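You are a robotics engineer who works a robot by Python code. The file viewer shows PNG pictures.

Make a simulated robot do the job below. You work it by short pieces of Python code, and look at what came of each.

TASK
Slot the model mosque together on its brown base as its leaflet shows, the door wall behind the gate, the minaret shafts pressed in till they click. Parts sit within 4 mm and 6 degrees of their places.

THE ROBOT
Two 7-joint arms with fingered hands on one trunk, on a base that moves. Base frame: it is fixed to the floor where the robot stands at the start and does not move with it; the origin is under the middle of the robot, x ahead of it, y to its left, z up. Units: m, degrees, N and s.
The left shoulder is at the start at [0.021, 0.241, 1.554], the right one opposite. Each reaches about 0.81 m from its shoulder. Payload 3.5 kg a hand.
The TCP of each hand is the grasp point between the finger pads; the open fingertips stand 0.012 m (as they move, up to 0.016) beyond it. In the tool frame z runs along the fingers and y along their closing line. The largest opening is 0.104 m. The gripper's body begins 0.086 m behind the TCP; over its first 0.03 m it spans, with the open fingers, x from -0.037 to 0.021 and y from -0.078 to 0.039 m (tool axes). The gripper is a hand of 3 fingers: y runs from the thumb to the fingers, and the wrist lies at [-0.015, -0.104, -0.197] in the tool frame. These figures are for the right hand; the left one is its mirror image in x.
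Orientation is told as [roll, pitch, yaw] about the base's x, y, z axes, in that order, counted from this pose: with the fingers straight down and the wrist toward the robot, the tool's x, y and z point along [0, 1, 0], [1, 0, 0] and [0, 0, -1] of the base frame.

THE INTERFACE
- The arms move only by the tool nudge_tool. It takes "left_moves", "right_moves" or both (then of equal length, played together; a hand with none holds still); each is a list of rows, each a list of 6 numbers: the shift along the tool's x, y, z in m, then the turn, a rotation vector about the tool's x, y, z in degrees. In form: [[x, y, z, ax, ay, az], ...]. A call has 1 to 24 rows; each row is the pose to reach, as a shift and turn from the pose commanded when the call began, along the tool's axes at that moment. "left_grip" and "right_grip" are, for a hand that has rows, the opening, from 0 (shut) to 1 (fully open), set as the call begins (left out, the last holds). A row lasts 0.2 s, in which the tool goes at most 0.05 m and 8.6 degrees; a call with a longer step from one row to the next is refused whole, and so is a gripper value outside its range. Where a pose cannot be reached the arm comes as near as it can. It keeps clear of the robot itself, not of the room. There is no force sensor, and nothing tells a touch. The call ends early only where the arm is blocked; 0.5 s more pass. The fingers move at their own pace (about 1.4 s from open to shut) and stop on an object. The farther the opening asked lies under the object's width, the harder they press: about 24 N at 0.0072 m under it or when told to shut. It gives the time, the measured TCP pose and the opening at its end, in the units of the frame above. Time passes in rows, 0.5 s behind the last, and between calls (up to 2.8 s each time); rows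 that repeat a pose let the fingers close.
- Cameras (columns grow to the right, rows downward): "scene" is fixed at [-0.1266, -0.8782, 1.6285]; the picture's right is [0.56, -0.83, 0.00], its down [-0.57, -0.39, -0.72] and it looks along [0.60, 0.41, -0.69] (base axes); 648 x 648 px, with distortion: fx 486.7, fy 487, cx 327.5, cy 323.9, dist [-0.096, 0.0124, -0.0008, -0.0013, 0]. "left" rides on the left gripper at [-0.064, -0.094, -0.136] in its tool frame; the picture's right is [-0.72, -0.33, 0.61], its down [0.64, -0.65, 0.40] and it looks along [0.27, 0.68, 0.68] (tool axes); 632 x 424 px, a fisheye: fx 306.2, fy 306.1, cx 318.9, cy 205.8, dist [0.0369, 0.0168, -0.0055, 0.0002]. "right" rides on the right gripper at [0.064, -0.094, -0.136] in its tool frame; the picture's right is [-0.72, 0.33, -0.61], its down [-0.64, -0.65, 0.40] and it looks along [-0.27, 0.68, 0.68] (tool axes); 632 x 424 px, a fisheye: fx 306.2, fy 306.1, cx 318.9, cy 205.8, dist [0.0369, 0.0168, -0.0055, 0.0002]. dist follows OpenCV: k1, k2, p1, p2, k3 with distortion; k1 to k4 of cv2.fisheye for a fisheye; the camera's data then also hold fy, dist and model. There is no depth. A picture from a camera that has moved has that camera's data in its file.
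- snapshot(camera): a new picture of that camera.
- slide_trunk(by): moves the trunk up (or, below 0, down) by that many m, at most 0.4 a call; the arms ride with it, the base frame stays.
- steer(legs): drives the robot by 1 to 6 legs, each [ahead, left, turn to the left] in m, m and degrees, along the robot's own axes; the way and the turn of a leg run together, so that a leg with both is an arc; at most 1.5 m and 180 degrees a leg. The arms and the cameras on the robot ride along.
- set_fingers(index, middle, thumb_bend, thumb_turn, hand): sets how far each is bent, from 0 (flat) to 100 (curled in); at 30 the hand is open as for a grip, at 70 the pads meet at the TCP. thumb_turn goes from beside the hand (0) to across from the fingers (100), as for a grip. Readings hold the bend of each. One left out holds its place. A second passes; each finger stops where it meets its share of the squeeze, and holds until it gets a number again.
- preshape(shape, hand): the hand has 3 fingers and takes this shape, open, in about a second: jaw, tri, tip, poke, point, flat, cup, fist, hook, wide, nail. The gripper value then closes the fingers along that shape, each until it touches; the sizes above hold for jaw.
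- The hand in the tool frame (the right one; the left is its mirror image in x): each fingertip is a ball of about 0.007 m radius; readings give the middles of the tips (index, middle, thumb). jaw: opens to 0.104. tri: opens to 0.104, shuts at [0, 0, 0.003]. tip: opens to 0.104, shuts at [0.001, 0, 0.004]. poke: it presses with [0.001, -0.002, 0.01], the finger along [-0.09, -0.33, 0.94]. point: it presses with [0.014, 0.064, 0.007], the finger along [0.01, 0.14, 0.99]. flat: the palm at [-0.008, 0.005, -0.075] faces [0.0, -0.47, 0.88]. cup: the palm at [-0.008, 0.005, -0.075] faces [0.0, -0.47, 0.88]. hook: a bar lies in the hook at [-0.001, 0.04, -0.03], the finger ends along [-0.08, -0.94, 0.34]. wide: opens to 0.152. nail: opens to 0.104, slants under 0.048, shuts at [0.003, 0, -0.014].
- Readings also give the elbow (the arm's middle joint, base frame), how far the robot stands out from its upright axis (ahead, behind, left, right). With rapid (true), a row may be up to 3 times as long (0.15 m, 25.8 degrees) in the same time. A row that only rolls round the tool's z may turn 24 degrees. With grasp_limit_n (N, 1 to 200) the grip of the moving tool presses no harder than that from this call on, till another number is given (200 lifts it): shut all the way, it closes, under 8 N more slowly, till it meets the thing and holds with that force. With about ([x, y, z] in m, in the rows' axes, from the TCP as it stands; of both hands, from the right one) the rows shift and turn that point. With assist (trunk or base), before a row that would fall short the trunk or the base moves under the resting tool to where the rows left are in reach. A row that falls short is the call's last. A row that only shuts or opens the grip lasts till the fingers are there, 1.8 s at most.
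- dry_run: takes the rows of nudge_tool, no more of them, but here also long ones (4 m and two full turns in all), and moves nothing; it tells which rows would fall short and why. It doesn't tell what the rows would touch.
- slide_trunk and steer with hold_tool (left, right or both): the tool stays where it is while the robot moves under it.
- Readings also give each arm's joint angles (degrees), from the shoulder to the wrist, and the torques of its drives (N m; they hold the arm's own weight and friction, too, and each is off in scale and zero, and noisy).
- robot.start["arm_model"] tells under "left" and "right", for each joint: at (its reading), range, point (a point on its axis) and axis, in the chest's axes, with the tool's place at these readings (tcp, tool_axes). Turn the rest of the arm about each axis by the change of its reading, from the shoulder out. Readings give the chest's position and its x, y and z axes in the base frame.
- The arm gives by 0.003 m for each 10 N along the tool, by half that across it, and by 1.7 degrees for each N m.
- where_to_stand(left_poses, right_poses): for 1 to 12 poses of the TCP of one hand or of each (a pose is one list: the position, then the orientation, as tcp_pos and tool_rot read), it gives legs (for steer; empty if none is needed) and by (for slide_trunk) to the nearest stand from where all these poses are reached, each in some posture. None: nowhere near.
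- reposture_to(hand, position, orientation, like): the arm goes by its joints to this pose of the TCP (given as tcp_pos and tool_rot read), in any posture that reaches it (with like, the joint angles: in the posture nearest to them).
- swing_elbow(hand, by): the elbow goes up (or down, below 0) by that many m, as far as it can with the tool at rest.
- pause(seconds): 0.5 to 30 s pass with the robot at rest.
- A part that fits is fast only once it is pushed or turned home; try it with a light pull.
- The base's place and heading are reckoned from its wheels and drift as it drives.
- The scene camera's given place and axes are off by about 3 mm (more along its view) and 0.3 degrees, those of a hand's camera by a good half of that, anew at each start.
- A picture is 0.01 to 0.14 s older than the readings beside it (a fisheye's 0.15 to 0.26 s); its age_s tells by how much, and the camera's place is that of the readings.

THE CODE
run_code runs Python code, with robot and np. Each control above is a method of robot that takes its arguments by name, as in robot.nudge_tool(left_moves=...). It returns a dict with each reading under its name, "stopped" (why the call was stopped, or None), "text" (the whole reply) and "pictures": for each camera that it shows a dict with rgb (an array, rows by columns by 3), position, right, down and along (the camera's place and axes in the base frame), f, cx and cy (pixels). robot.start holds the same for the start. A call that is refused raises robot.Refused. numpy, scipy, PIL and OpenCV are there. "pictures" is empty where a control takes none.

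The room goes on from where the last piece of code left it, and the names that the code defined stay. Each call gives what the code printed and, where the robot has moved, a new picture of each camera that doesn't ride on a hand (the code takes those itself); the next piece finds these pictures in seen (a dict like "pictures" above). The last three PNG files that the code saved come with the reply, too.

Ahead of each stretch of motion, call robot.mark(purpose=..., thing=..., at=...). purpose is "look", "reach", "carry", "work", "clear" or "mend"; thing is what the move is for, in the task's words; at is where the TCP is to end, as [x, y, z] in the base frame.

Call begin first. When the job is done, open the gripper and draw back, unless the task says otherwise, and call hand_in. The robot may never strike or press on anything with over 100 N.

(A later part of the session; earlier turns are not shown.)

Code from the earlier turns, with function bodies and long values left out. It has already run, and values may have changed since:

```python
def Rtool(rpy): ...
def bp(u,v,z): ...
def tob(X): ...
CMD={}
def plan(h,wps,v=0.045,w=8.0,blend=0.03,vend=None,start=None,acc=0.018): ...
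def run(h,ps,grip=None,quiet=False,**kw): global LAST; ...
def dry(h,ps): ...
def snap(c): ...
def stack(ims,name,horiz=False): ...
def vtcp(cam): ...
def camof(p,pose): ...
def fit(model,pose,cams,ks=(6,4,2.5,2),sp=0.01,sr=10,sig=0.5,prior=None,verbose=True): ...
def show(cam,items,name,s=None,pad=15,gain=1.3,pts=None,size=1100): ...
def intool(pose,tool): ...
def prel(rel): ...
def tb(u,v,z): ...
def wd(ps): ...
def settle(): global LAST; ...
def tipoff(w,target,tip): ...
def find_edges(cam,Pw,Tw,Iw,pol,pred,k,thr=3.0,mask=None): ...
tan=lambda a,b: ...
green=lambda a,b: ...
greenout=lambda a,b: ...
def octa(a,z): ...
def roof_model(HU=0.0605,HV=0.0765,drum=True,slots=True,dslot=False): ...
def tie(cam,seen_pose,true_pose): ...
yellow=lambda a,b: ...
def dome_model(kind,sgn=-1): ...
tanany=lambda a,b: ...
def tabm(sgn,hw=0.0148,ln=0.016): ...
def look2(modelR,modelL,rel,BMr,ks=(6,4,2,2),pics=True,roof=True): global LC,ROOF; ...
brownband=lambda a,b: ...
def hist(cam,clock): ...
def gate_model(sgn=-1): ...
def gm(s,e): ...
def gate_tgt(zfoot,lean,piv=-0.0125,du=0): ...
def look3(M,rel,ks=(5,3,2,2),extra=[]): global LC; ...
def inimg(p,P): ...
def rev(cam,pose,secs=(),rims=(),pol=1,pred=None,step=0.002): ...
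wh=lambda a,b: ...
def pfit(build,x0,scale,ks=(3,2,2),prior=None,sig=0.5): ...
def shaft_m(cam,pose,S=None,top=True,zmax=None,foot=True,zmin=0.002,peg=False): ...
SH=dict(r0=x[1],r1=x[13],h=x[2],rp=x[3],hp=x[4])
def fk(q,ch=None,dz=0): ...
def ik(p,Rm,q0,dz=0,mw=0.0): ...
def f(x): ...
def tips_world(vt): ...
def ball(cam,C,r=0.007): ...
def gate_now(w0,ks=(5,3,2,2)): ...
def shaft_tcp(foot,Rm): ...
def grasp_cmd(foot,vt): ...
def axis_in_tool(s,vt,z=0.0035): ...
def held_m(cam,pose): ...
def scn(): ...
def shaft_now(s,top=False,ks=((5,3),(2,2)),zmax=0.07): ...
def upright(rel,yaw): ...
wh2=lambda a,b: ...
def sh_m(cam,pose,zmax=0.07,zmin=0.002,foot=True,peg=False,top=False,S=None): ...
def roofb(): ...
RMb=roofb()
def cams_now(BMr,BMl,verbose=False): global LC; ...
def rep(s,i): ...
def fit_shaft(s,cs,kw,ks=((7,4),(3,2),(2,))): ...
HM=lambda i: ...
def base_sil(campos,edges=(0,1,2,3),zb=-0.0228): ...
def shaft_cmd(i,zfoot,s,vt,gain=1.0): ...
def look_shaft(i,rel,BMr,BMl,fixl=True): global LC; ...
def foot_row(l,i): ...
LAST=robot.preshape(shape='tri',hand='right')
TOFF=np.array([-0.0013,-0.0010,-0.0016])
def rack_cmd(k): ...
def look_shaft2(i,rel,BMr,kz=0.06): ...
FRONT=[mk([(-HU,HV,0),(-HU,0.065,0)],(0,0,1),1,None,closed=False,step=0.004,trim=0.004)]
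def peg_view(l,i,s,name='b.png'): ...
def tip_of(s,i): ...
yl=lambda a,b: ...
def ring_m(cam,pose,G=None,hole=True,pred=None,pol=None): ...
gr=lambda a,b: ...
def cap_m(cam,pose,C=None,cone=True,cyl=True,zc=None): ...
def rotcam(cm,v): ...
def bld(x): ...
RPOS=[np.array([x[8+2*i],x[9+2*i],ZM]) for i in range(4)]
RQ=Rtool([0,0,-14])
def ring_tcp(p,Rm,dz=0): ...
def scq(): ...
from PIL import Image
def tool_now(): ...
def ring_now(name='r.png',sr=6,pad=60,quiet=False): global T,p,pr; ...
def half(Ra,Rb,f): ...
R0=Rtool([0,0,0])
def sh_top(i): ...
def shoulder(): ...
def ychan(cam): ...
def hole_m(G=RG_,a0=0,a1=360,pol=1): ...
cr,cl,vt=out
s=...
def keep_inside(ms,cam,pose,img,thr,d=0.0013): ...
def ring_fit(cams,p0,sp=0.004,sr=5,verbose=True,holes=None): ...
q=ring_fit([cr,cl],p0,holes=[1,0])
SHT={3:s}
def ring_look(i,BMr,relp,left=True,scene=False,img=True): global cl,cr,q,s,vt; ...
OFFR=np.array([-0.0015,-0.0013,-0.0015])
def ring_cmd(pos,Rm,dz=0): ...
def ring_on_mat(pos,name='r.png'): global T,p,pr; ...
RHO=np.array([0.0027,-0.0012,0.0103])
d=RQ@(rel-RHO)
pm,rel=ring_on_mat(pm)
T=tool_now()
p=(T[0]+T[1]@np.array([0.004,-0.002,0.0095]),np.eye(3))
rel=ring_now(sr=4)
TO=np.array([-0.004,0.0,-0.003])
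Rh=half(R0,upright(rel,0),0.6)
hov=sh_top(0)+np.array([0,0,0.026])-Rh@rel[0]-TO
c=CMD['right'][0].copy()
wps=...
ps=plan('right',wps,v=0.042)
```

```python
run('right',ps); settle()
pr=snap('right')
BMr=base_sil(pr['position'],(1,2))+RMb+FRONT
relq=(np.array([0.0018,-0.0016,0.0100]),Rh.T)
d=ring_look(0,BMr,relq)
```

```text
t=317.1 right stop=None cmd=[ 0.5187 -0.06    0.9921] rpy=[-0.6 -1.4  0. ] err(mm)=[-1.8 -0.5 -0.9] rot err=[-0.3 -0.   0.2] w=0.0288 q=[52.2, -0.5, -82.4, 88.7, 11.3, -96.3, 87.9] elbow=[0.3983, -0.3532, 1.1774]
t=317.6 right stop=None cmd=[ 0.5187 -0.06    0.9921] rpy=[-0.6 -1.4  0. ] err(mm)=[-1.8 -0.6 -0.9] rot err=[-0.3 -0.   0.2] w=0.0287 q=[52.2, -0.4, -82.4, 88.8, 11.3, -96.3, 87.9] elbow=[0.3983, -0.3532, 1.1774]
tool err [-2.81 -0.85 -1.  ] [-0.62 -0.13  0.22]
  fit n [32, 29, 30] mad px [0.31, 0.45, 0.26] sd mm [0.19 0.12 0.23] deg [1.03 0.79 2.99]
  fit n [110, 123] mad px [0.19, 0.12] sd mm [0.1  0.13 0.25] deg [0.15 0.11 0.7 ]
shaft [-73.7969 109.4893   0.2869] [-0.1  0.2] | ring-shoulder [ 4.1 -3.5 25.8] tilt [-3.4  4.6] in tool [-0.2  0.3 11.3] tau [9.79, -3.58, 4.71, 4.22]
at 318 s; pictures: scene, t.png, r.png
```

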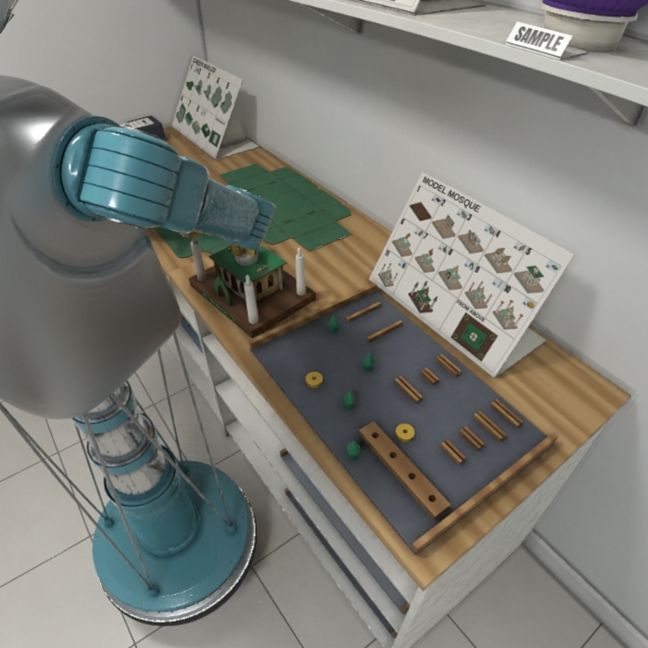

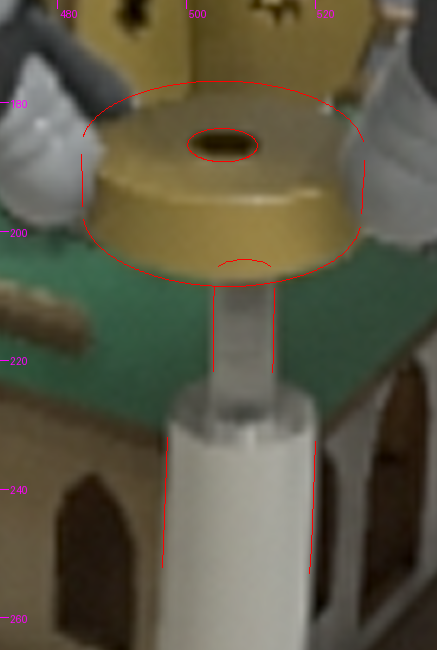

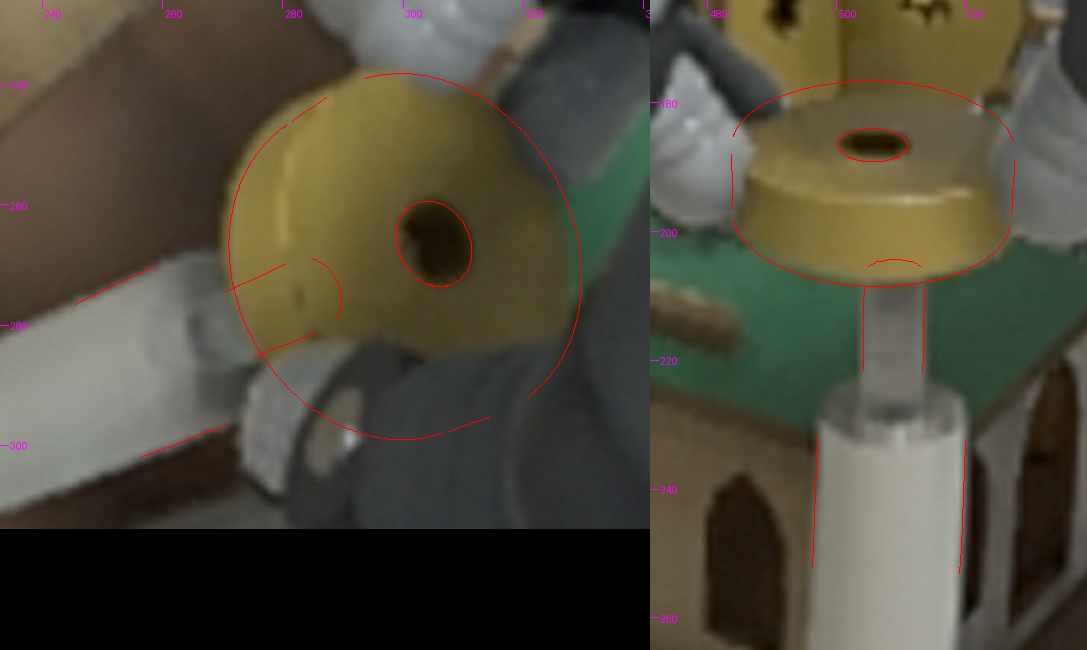

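```python
def ring_fit(cams,p0,sp=0.004,sr=5,verbose=True,holes=None):
    q=p0; ys=[ychan(c) for c in cams]
    for it in range(5):
        ms=[];cs=[]
        for k,c in enumerate(cams):
            dist=np.linalg.norm(c['position']-q[0])
            m=keep_inside(ring_m(c,q,hole=False),c,q,ys[k]['rgb'][...,0],170,d=2.2*dist/c['f'])
            if m: ms.append(m); cs.append(c)
            if (holes is None or holes[k] or dist<0.27): ms.append(hole_m()); cs.append(c)
        q=fit(ms,q,cs,ks=(4,2.5,2) if it==0 else (2.5,1.5),sp=sp,sr=sr,prior=p0,verbose=verbose and it==4)
    return q
q=ring_fit([cr,cl],(q[0],np.eye(3)),sp=0.003,sr=4)
top_=s[0]+s[1][:,2]*SH['h']
print((q[0]-top_)*1000,np.degrees(q[1][:2,2]),intool(q,vt)[0]*1000)
ims=[show(c,[(ring_m(c,q)+hole_m(),q)],'t.png',pad=12,size=650) for c in (cr,cl)]
stack(ims,'r.png',horiz=True)
```

```text
fit n [52, 30, 47, 30] mad px [0.15, 0.82, 0.18, 0.16] sd mm [0.12 0.08 0.1 ] deg [0.47 0.51 4.  ]
[ 3.3463 -2.14   26.2407] [-1.4079  0.6586] [ 1.0587 -0.3454 10.8405]
at 318 s; pictures: t.png, r.png
```

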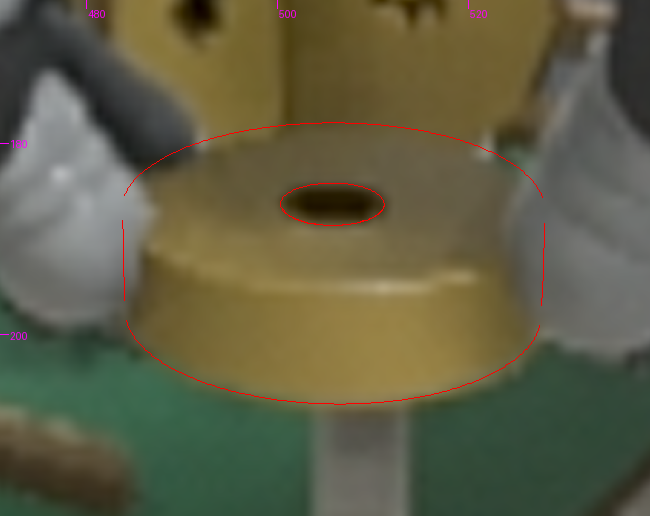

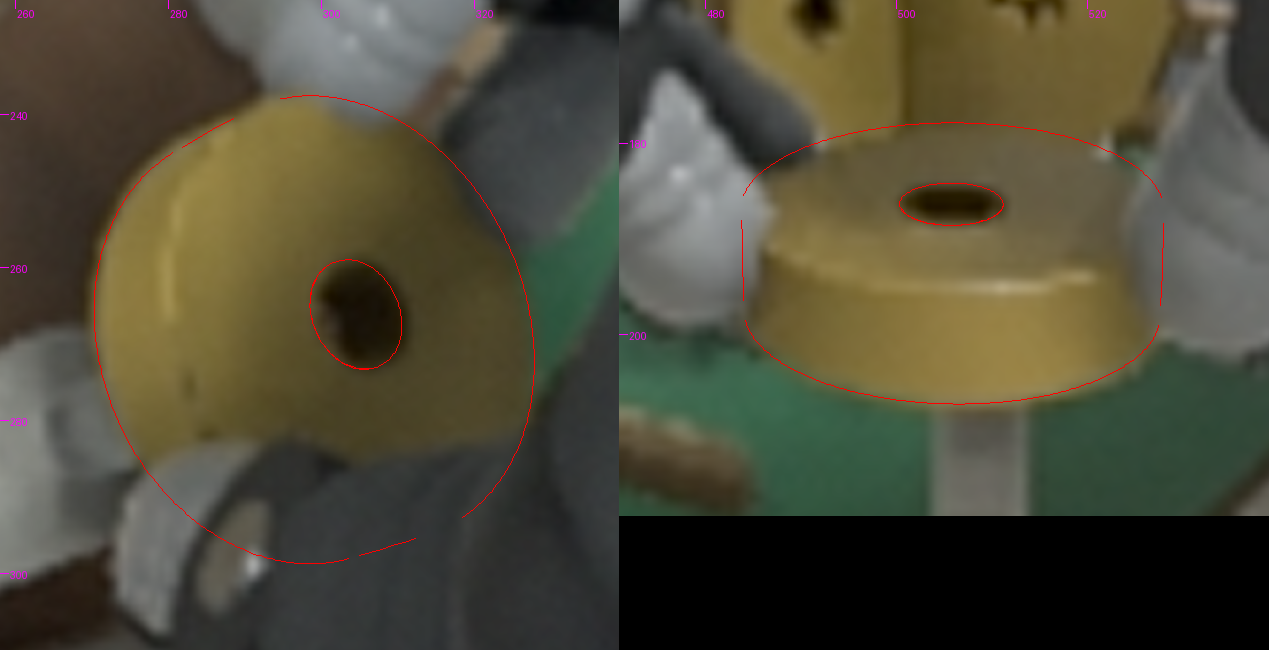

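```python
SHT[0]=s; relq=intool(q,vt)
c,Rc=CMD['right']
run('right',[(c+np.array([-0.003,0.0018,-0.002]),Rc)]); settle()
d=ring_look(0,BMr,relq)
```

```text
t=318.3 right stop=None cmd=[ 0.5157 -0.0582  0.9901] rpy=[-0.6 -1.4  0. ] err(mm)=[-1.5 -0.8 -0.6] rot err=[-0.3 -0.   0.2] w=0.0287 q=[51.9, -0.8, -82.6, 88.5, 11.0, -96.3, 88.2] elbow=[0.3943, -0.3509, 1.1774]
t=318.8 right stop=None cmd=[ 0.5157 -0.0582  0.9901] rpy=[-0.6 -1.4  0. ] err(mm)=[-1.8 -0.4 -0.6] rot err=[-0.3 -0.   0.2] w=0.0287 q=[51.9, -0.9, -82.6, 88.4, 10.9, -96.3, 88.2] elbow=[0.3943, -0.3509, 1.1774]
tool err [-2.65  0.71 -1.77] [-0.87 -0.1   0.16]
  fit n [52, 29, 45, 30] mad px [0.1, 0.61, 0.11, 0.25] sd mm [0.12 0.08 0.1 ] deg [0.42 0.5  3.  ]
  fit n [110, 119] mad px [0.13, 0.15] sd mm [0.11 0.13 0.26] deg [0.15 0.11 0.7 ]
shaft [-73.9215 109.7596   0.6924] [-0.2  0.4] | ring-shoulder [-0.   0.9 24.1] tilt [-0.6  0.1] in tool [ 1.5 -1.   9.8] tau [10.09, -3.54, 4.35, 3.99]
at 319 s; pictures: scene, t.png, r.png
```

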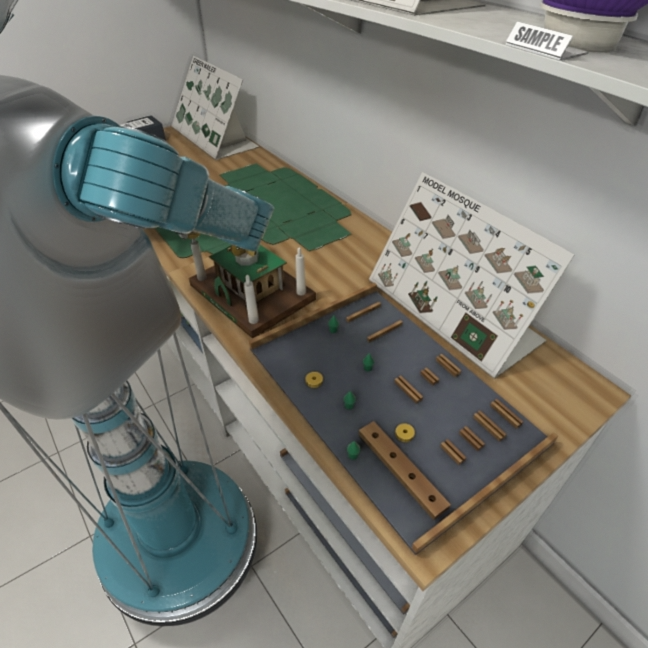

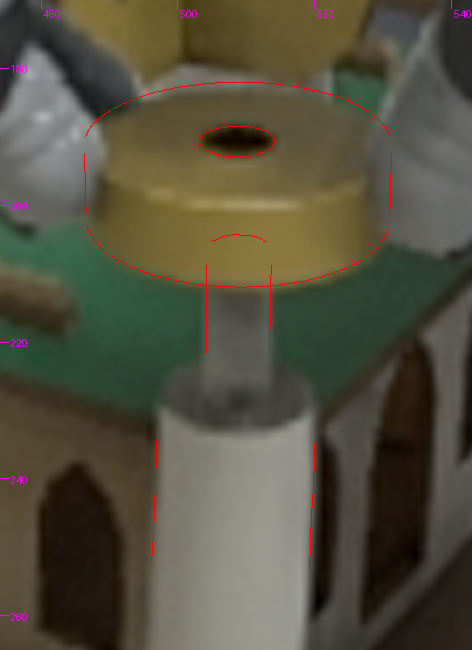

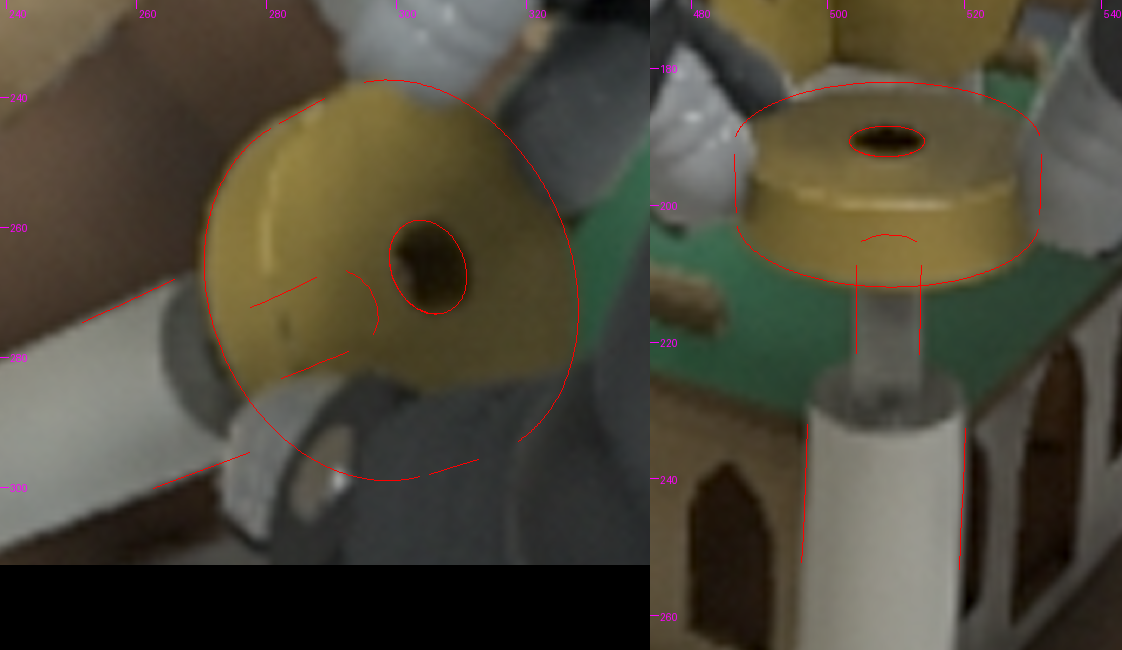

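```python
relq=intool(q,vt)
c,Rc=CMD['right']
run('right',[(c+np.array([0.0,-0.0006,-z]),Rc) for z in (0.003,0.006,0.009)])
d=ring_look(0,BMr,relq)
```

```text
t=319.6 right stop=None cmd=[ 0.5157 -0.0588  0.9811] rpy=[-0.6 -1.4  0. ] err(mm)=[-1.9 -0.  -1.3] rot err=[-0.3 -0.   0.2] w=0.0288 q=[51.1, -0.8, -83.1, 87.2, 10.3, -94.9, 88.4] elbow=[0.3935, -0.3527, 1.1774]
tool err [-2.16 -0.21  0.  ] [-0.69 -0.08  0.2 ]
  fit n [50, 30, 41, 30] mad px [0.16, 0.62, 0.17, 0.2] sd mm [0.13 0.09 0.11] deg [0.46 0.56 3.  ]
  fit n [110, 119] mad px [0.19, 0.12] sd mm [0.1  0.13 0.26] deg [0.15 0.11 0.7 ]
shaft [-73.9481 109.5936   0.5905] [0.  0.2] | ring-shoulder [ 0.6 -0.2 16.4] tilt [-1.5  0. ] in tool [ 1.3 -0.6 10.4] tau [9.63, -4.35, 4.02, 3.92]
at 320 s; pictures: scene, t.png, r.png
```

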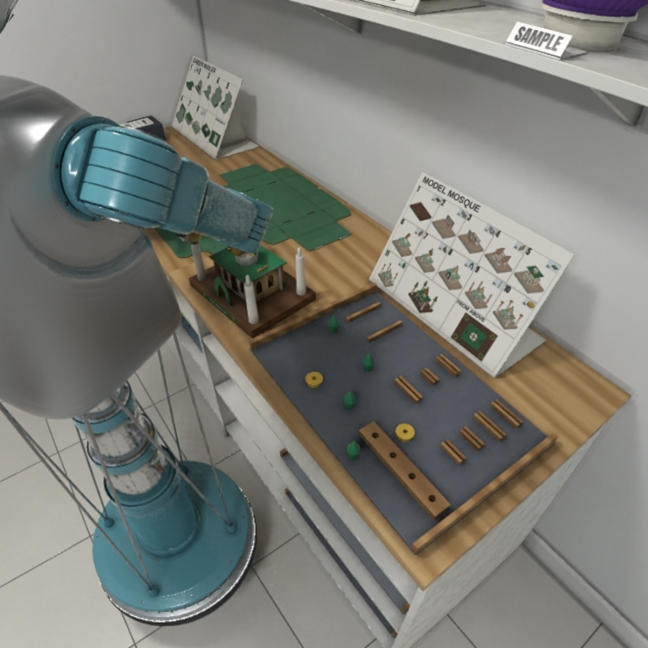

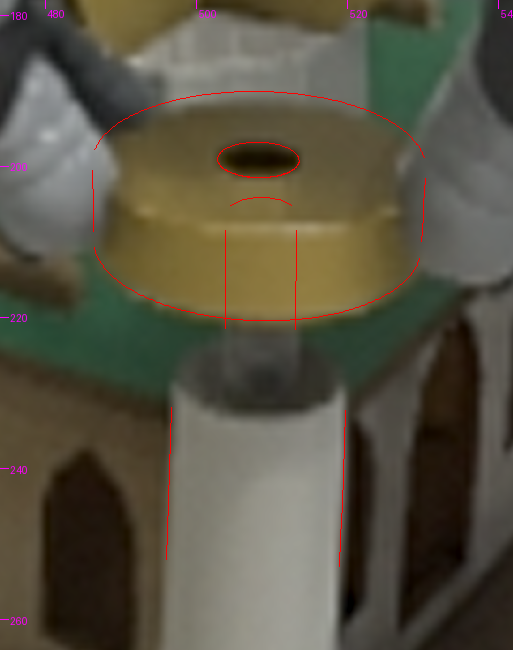

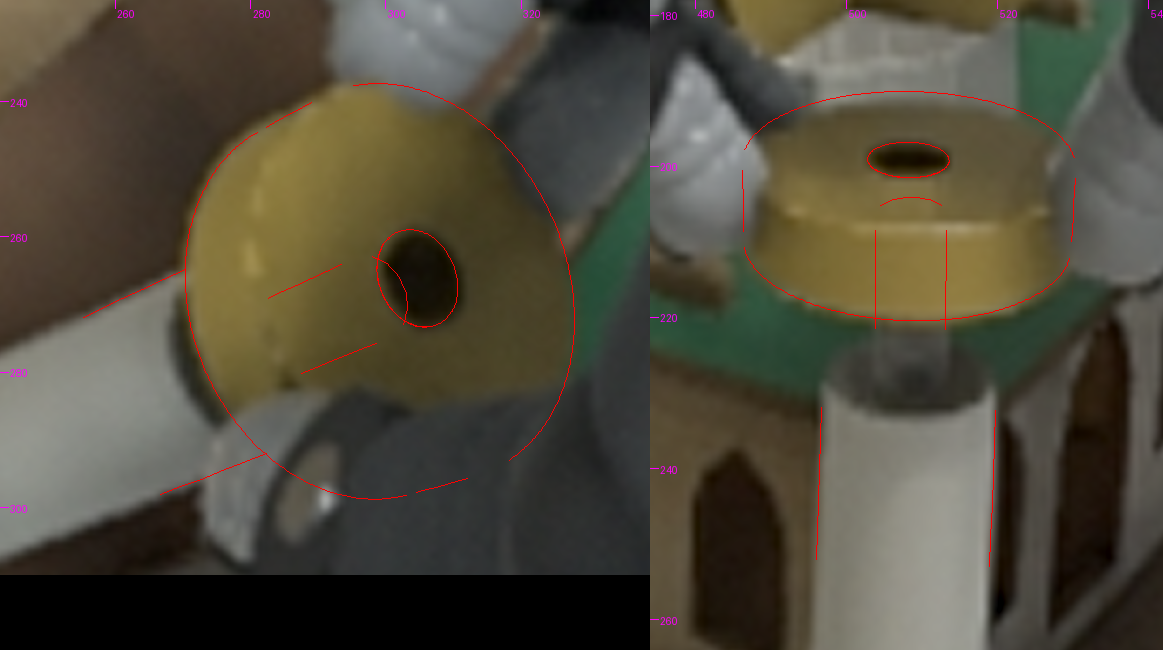

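```python
relq=intool(q,vt)
c,Rc=CMD['right']
run('right',[(c+np.array([-0.0003,0,-z]),Rc) for z in (0.004,0.009,0.013,0.0158)]); settle()
d=ring_look(0,BMr,relq)
```

```text
t=320.9 right stop=None cmd=[ 0.5154 -0.0588  0.9653] rpy=[-0.6 -1.4  0. ] err(mm)=[-2.7 -0.3 -3.1] rot err=[-0.2 -0.   0.2] w=0.0285 q=[50.7, -0.9, -85.1, 85.3, 10.0, -92.6, 90.1] elbow=[0.3918, -0.3521, 1.1741]
t=321.4 right stop=None cmd=[ 0.5154 -0.0588  0.9653] rpy=[-0.6 -1.4  0. ] err(mm)=[-2.7 -0.5 -3.4] rot err=[-0.3 -0.   0.2] w=0.0293 q=[50.7, -0.8, -85.1, 85.3, 10.0, -92.6, 90.0] elbow=[0.3918, -0.3521, 1.1741]
tool err [-3.26 -1.42 -1.83] [-0.27 -0.04  0.25]
  fit n [47, 13, 44, 19] mad px [0.29, 0.43, 0.27, 0.39] sd mm [0.17 0.1  0.2 ] deg [0.77 0.61 2.99]
  fit n [104, 120] mad px [0.14, 0.13] sd mm [0.11 0.12 0.25] deg [0.15 0.11 0.7 ]
shaft [-73.8141 109.214    0.1817] [-0.1 -0.1] | ring-shoulder [ 0.3 -1.4  1. ] tilt [-0.8  2.1] in tool [0.3 0.3 8.6] tau [9.29, -3.26, 4.05, 3.89]
at 321 s; pictures: scene, t.png, r.png
```

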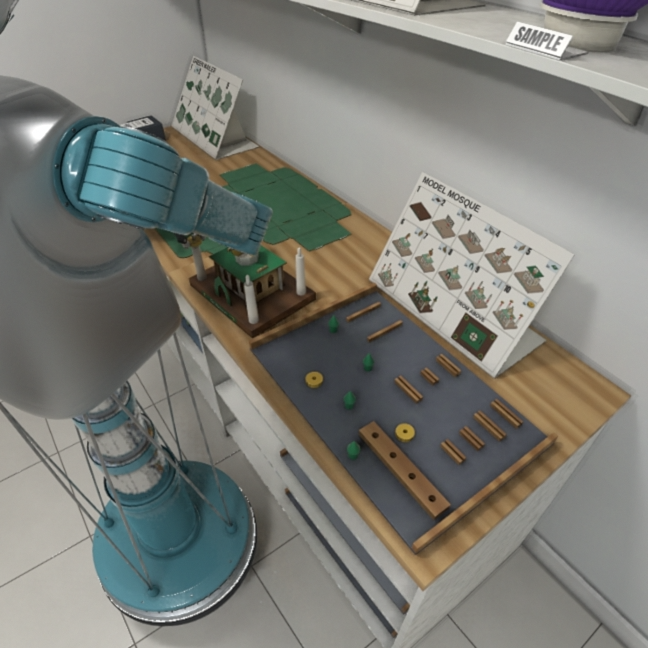

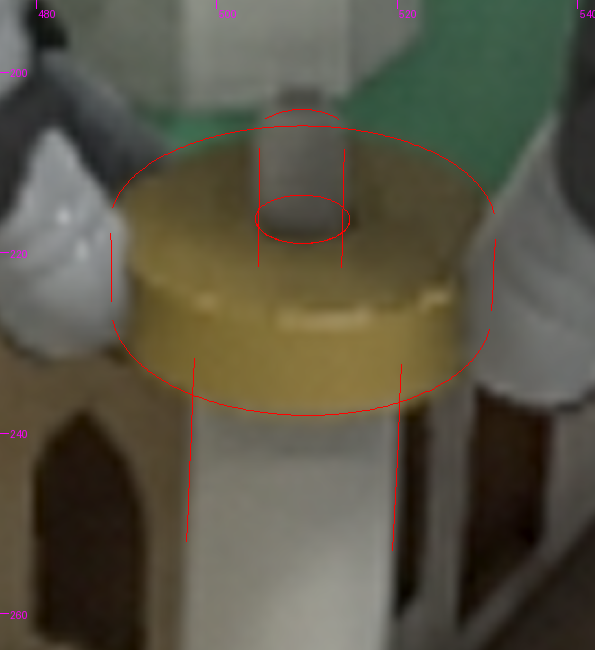

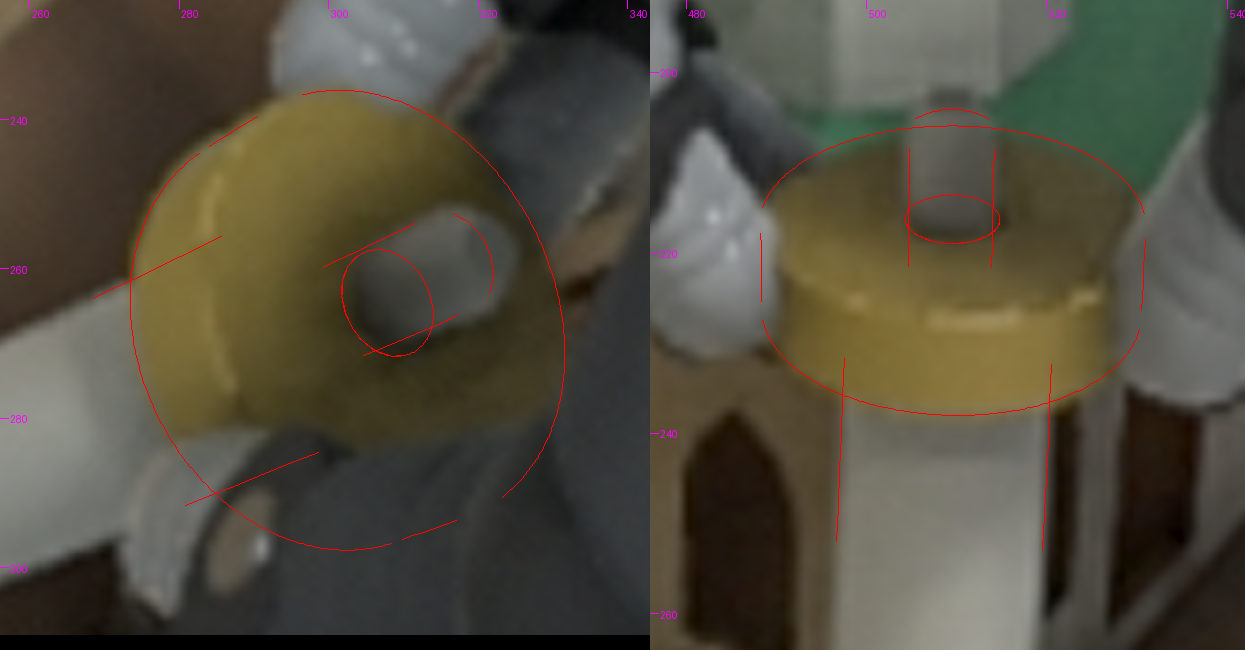

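```python
SHT[0]=s
c,Rc=CMD['right']
robot.mark(purpose='clear',thing='balcony ring',at=[float(x) for x in np.round(c+np.array([0,0,0.045]),4)])
run('right',[CMD['right']],grip=0.50,grasp_limit_n=8)
print(LAST['right_fingertips'])
RHO=np.array([0.003,-0.0012,0.0103])
hv=ring_cmd(RPOS[2]+np.array([-0.0015,0.0005,0]),RQ,0.008)
print(tob(hv))
up1=c+np.array([0,0,0.03])
ps1=plan('right',[(up1,Rc,0.02),(bp(-0.10,0.06,0.168),Rc),(bp(-0.11,-0.02,0.168),half(Rc,RQ,0.5)),(bp(-0.09,-0.125,0.164),RQ),(bp(-0.075,-0.21,0.125),RQ),(hv+np.array([0.008,0.014,0.06]),RQ),(hv+np.array([0,0,0.022]),RQ),(hv,RQ,0.012)])
print(len(ps1),wd(ps1)); dry('right',ps1)
for a in ps1: print(tob(a[0])[0].round(3), end=' ')
```

```text
t=322.8 right stop=None cmd=[ 0.5154 -0.0588  0.9653] rpy=[-0.6 -1.4  0. ] err(mm)=[-2.8 -0.8 -3.5] rot err=[-0.3 -0.   0.2] w=0.0505 q=[50.7, -0.8, -85.1, 85.3, 10.0, -92.6, 90.0] elbow=[0.39, -0.3526, 1.1723]
[[0.0077, 0.033, 0.0037], [-0.0078, 0.0329, 0.0036], [0.0001, -0.0325, 0.003]]
[[-0.0853 -0.3338  0.0046]]
15 [0.46 0.44 0.4  0.36 0.33 0.3  0.28 0.27 0.27 0.27 0.28 0.3  0.33 0.34 0.35]
every row is in reach
right fingertips at the last pose, as now bent (base frame): [[0.438, -0.49, 0.845], [0.435, -0.505, 0.845], [0.372, -0.482, 0.846]]
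[-0.071  0.11   0.136] [-0.079  0.096  0.155] [-0.098  0.059  0.166] [-0.106  0.015  0.168] [-0.107 -0.029  0.168] [-0.1   -0.073  0.166] [-0.092 -0.116  0.163] [-0.084 -0.158  0.149] [-0.078 -0.197  0.131] [-0.076 -0.237  0.11 ] [-0.078 -0.275  0.089] [-0.081 -0.313  0.066] [-0.084 -0.331  0.034] [-0.085 -0.334  0.015] [-0.085 -0.334  0.005]
at 323 s; pictures: scene
```

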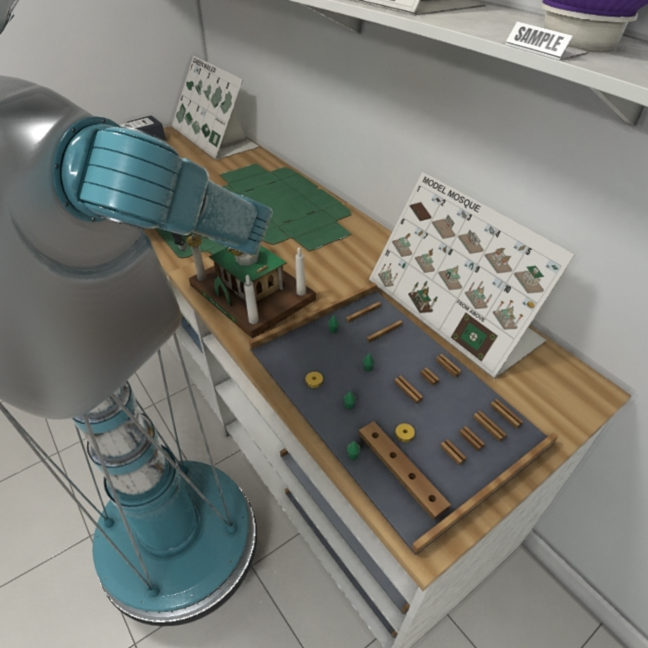

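```python
robot.mark(purpose='reach',thing='balcony ring',at=[float(x) for x in np.round(hv+OFFR-np.array([0,0,0.008]),4)])
run('right',ps1); settle()
pm,rel=ring_on_mat(RPOS[2])
pl=snap('left'); Image.fromarray(pl['rgb'][80:380,330:632]).resize((906,900),Image.LANCZOS).save('l.png')
```

```text
t=326.3 right stop=None cmd=[ 0.4056 -0.4885  0.8497] rpy=[  0.   0. -14.] err(mm)=[-2.1 -1.1 -1.5] rot err=[0.  0.2 0.4] w=0.0514 q=[23.7, 68.4, -91.7, 116.7, -16.1, -62.5, 119.2] elbow=[0.2561, -0.676, 1.2394]
t=326.8 right stop=None cmd=[ 0.4056 -0.4885  0.8497] rpy=[  0.   0. -14.] err(mm)=[-2.  -1.1 -1.1] rot err=[0.  0.2 0.3] w=0.0514 q=[23.7, 68.5, -91.7, 116.8, -16.0, -62.6, 119.1] elbow=[0.2561, -0.676, 1.2394]
  fit n [133] mad px [0.08] sd mm [0.16 0.18 0.3 ] deg [0.26 0.26 0.3 ]
ring [ 0.4044 -0.4873  0.8302] on mat [ 0.4046 -0.4875  0.8298] in tool [ 2.2434  0.5665 18.7981] tcp [ 0.4036 -0.4896  0.8486]
at 327 s; pictures: scene, r.png, l.png
```

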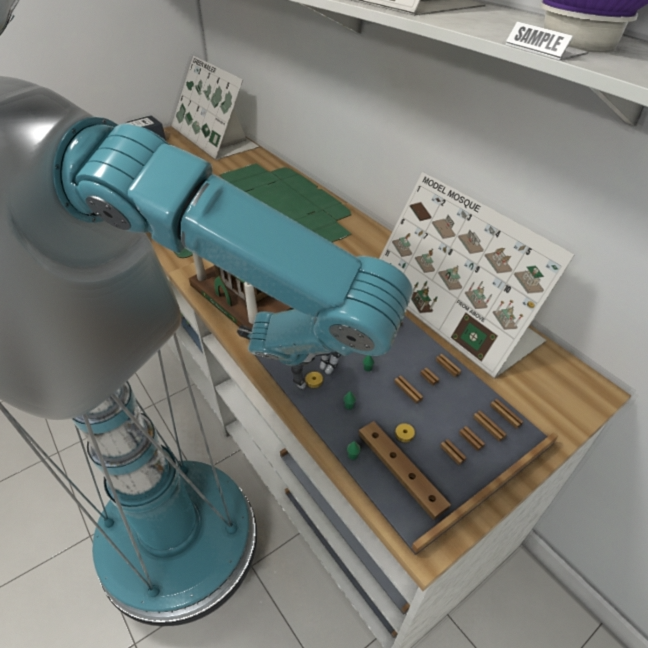

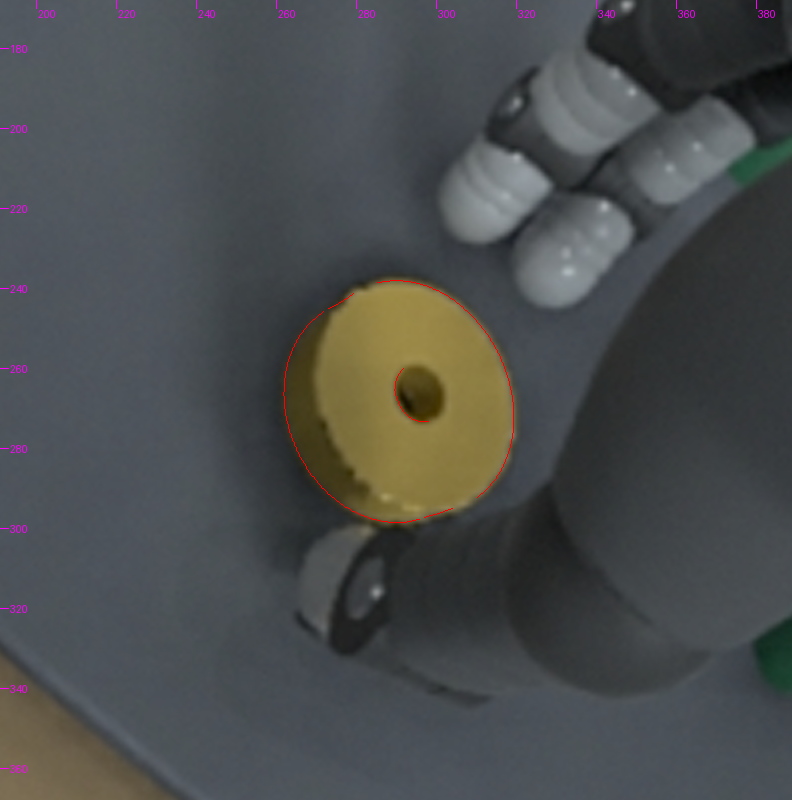

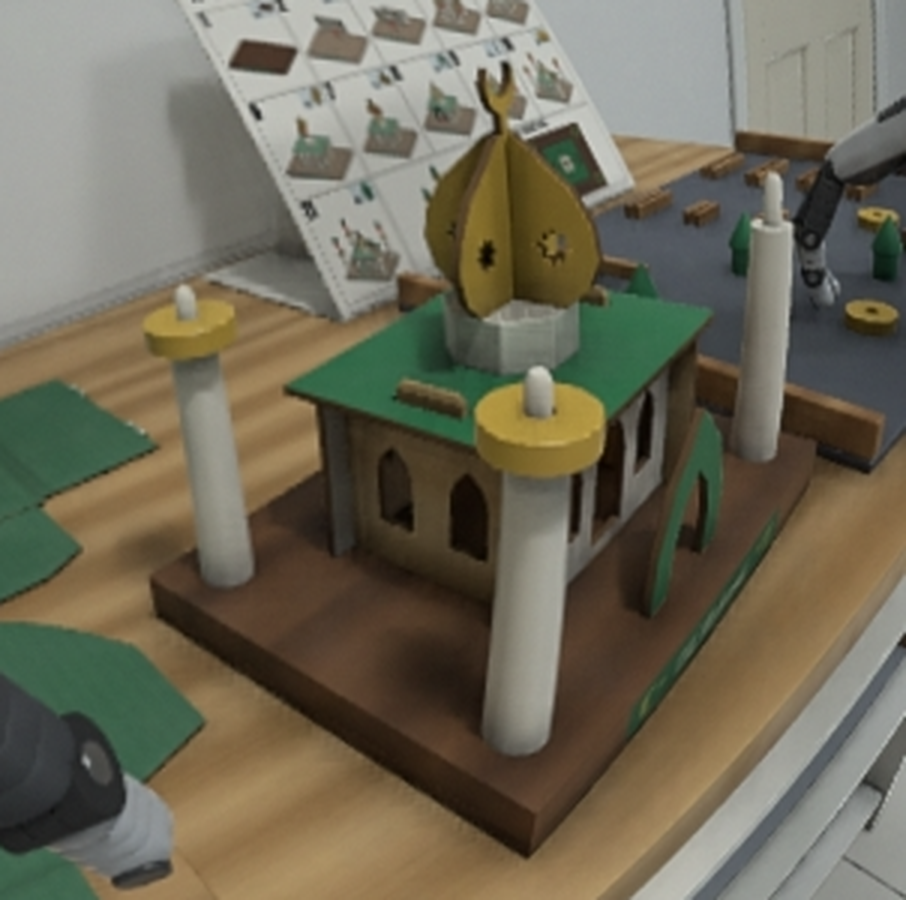

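```python
def ring_on_mat(pos,name='r.png'):
    global p,T,pr
    pr=snap('right'); T=tool_now(); pr=camof(pr,T)
    p=(np.array([pos[0],pos[1],0.8298]),np.eye(3))
    for _ in range(3):
        p=fit(ring_m(pr,p)+hole_m(),p,[pr],ks=(6,4,2),sp=0.004,sr=0.3,verbose=_==2)
    ray=p[0]-np.array(pr['position']); pm=p[0]+ray*(0.8298-p[0][2])/ray[2]
    rel=T[1].T@(pm-T[0]); print('ring',p[0],'on mat',pm,'in tool',rel*1000,'free fit in tool',T[1].T@(p[0]-T[0])*1000,'tcp',T[0])
    if name: show(pr,[(ring_m(pr,p),p)],name,pad=70,size=800)
    return pm,rel
print(vtcp(snap('right'))[0], tool_now()[0])
pm,rel=ring_on_mat(RPOS[2],None)
```

```text
[ 0.4046 -0.4913  0.8459] [ 0.4036 -0.4896  0.8486]
  fit n [133] mad px [0.08] sd mm [0.16 0.18 0.3 ] deg [0.26 0.26 0.3 ]
ring [ 0.4034 -0.4856  0.8329] on mat [ 0.405  -0.4873  0.8298] in tool [ 2.5599  0.8613 18.7971] free fit in tool [ 3.8097 -1.0589 15.6663] tcp [ 0.4036 -0.4896  0.8486]
at 327 s; pictures: none, as the robot has not moved
```

```python
a=snap('right'); T=tool_now()
print(T[1].T@(np.array(a['position'])-T[0])*1000, T[1].T@np.array(a['along']), T[1].T@np.array(a['right']))
b=camof(a,T); print(T[1].T@(np.array(b['position'])-T[0])*1000, T[1].T@np.array(b['along']),T[1].T@np.array(b['right']))
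print(a['r'].keys() if isinstance(a['r'],dict) else a['r'])
```

```text
[  62.8781  -93.4029 -133.5748] [-0.2674  0.6846  0.6781] [-0.7185  0.3272 -0.6136]
[  64.5269  -94.35   -136.442 ] [-0.2691  0.6827  0.6794] [-0.7187  0.3273 -0.6135]
dict_keys(['stopped', 'clock', 'left_tcp_pos', 'left_tool_rot', 'left_width', 'left_shape', 'left_bend', 'left_fingertips', 'left_joint angles', 'left_joint torques', 'left_elbow', 'right_tcp_pos', 'right_tool_rot', 'right_width', 'right_shape', 'right_bend', 'right_fingertips', 'right_joint angles', 'right_joint torques', 'right_elbow', 'trunk travel left (down, up)', 'robot x, y, heading', 'stands out', 'chest position', 'chest axes'])
at 327 s; pictures: none, as the robot has not moved
```

```python
c=CMD['right'][0].copy(); d=RQ@np.array([0.0005,0.0005,0.0068])
run('right',[(c+d*0.55,RQ),(c+d,RQ)]); 
print(LAST['right_joint torques'])
pm,rel=ring_on_mat(pm)
```

```text
t=327.4 right stop=None cmd=[ 0.4062 -0.4881  0.8429] rpy=[  0.   0. -14.] err(mm)=[-0.1 -0.9 -0.7] rot err=[0.  0.2 0.4] w=0.0514 q=[23.5, 67.6, -91.6, 115.4, -16.2, -62.1, 119.3] elbow=[0.2593, -0.6745, 1.2351]
[3.05, 7.58, 2.44, 3.5, -0.6, -0.2, 0.04]
  fit n [113] mad px [0.08] sd mm [0.2  0.22 0.35] deg [0.26 0.26 0.3 ]
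ring [ 0.4046 -0.4849  0.8294] on mat [ 0.4044 -0.4847  0.8298] in tool [ 3.8292 -2.6022 12.4092] free fit in tool [ 3.6655 -2.3548 12.8104] tcp [ 0.4061 -0.489   0.8422]
at 327 s; pictures: scene, r.png
```

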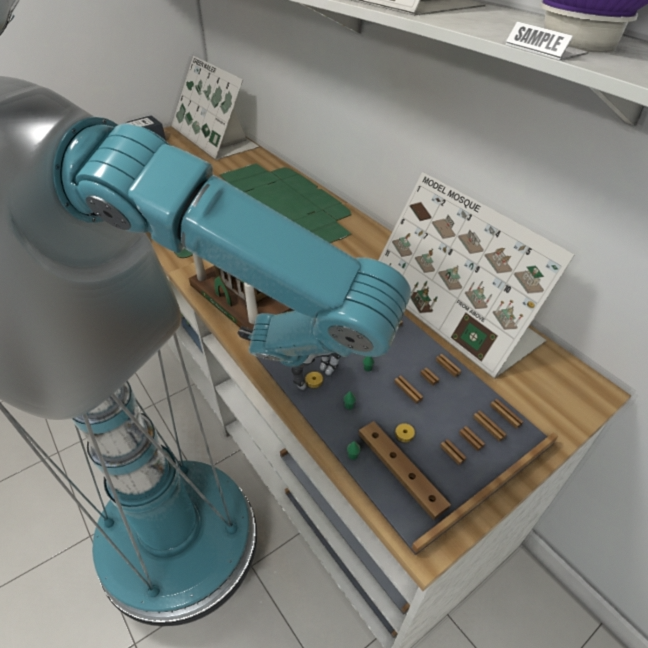

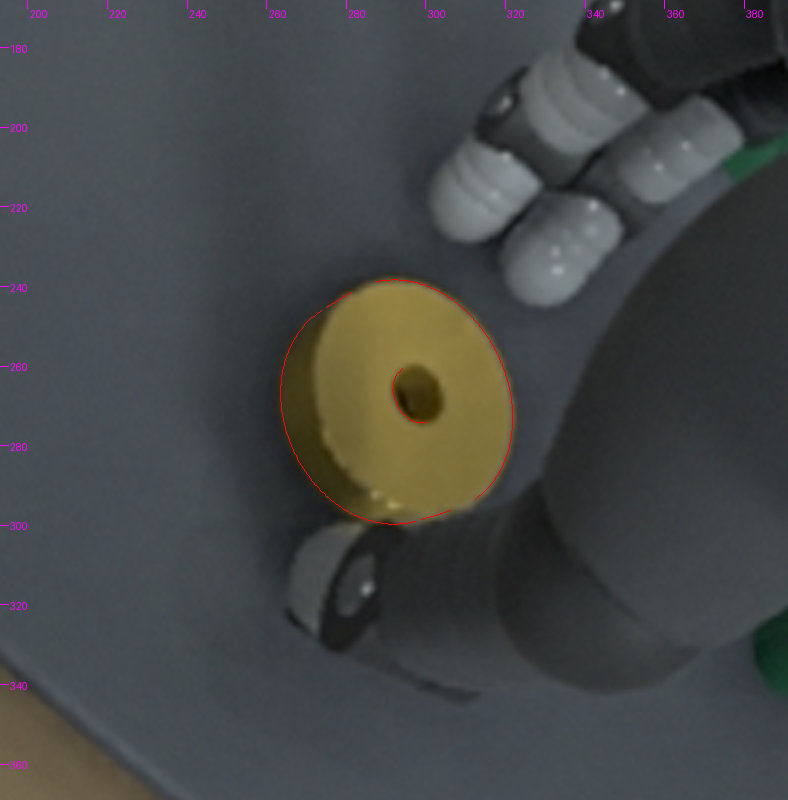

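```python
c=CMD['right'][0].copy(); d=RQ@np.array([0.0005,-0.0008,0.0022])
run('right',[(c+d,RQ),(c+d,RQ)]); 
print(LAST['right_joint torques'])
pm,rel=ring_on_mat(pm)
```

```text
t=327.8 right stop=None cmd=[ 0.4056 -0.4874  0.8407] rpy=[  0.   0. -14.] err(mm)=[-0.3 -1.5 -1. ] rot err=[0.  0.1 0.4] w=0.0514 q=[23.3, 67.3, -91.6, 115.1, -16.4, -62.1, 119.5] elbow=[0.2602, -0.6724, 1.2349]
[3.0, 7.43, 2.43, 3.46, -0.54, -0.25, 0.02]
  fit n [111] mad px [0.1] sd mm [0.2  0.23 0.35] deg [0.26 0.26 0.3 ]
ring [ 0.4042 -0.4858  0.8303] on mat [ 0.4045 -0.4861  0.8298] in tool [ 2.5521 -1.4715  9.9026] free fit in tool [ 2.7717 -1.8006  9.3839] tcp [ 0.4053 -0.4889  0.8397]
at 328 s; pictures: scene, r.png
```

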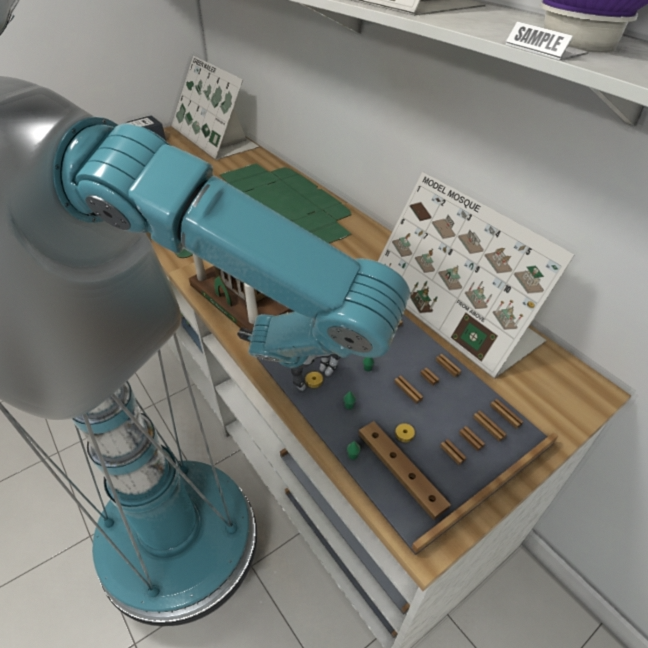

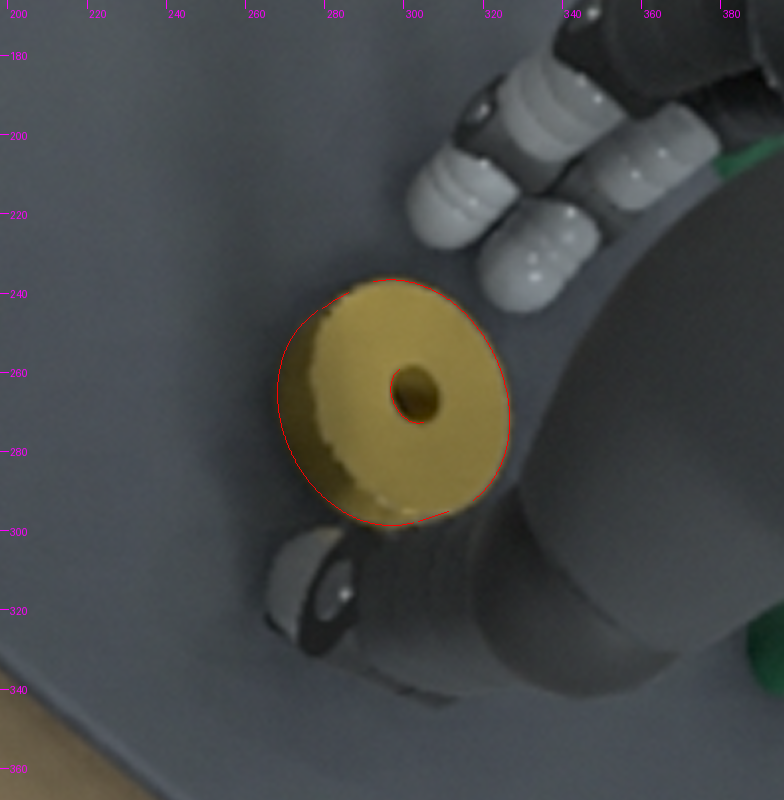

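```python
c=CMD['right'][0].copy()
run('right',[CMD['right']],grip=0.265,grasp_limit_n=8); print(LAST['right_fingertips'])
robot.mark(purpose='carry',thing='balcony ring',at=[float(x) for x in np.round(bp(-0.074,-0.11,0.119),4)])
run('right',[(c+np.array([0,0,0.003]),RQ),(c+np.array([0,0,0.009]),RQ)]); 
def ring_now(name='r.png',sr=6,pad=60):
    global p,T,pr
    T=tool_now(); pr=camof(snap('right'),T)
    p=(T[0]+T[1]@np.array([0.003,-0.002,0.0095]),np.eye(3))
    for _ in range(3):
        p=fit(ring_m(pr,p)+hole_m(),p,[pr],ks=(6,4,2),sp=0.005,sr=sr,verbose=False)
    rel=intool(p,T); print('ring',p[0],'in tool', rel[0]*1000,'axis in tool',np.degrees(rel[1][:2,2]).round(1),'world tilt',np.degrees(p[1][:2,2]).round(1), LAST['right_fingertips'],LAST['right_width'])
    if name: show(pr,[(ring_m(pr,p),p)],name,pad=pad,size=800)
    return rel
rel=ring_now(sr=4)
```

```text
t=329.1 right stop=None cmd=[ 0.4056 -0.4874  0.8407] rpy=[  0.   0. -14.] err(mm)=[-0.4 -1.7 -1.3] rot err=[0.  0.2 0.3] w=0.0329 q=[23.3, 67.3, -91.6, 115.0, -16.4, -62.1, 119.5] elbow=[0.2602, -0.6724, 1.2349]
[[0.0087, 0.0233, 0.0041], [-0.0092, 0.0214, 0.0027], [0.0002, -0.0197, 0.002]]
t=330.0 right stop=None cmd=[ 0.4056 -0.4874  0.8497] rpy=[  0.   0. -14.] err(mm)=[-2.1 -3.   0.2] rot err=[0.  0.2 0.3] w=0.0286 q=[23.4, 68.5, -91.3, 116.9, -15.9, -62.7, 118.9] elbow=[0.2581, -0.675, 1.2372]
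ring [ 0.4038 -0.487   0.8412] in tool [ 3.3531 -0.4863  8.6887] axis in tool [-0.4  1.6] world tilt [ 1.6 -0.8] [[0.0087, 0.0233, 0.0041], [-0.0084, 0.0221, 0.0035], [0.0013, -0.0211, 0.0027]] 0.0286
at 330 s; pictures: scene, r.png
```

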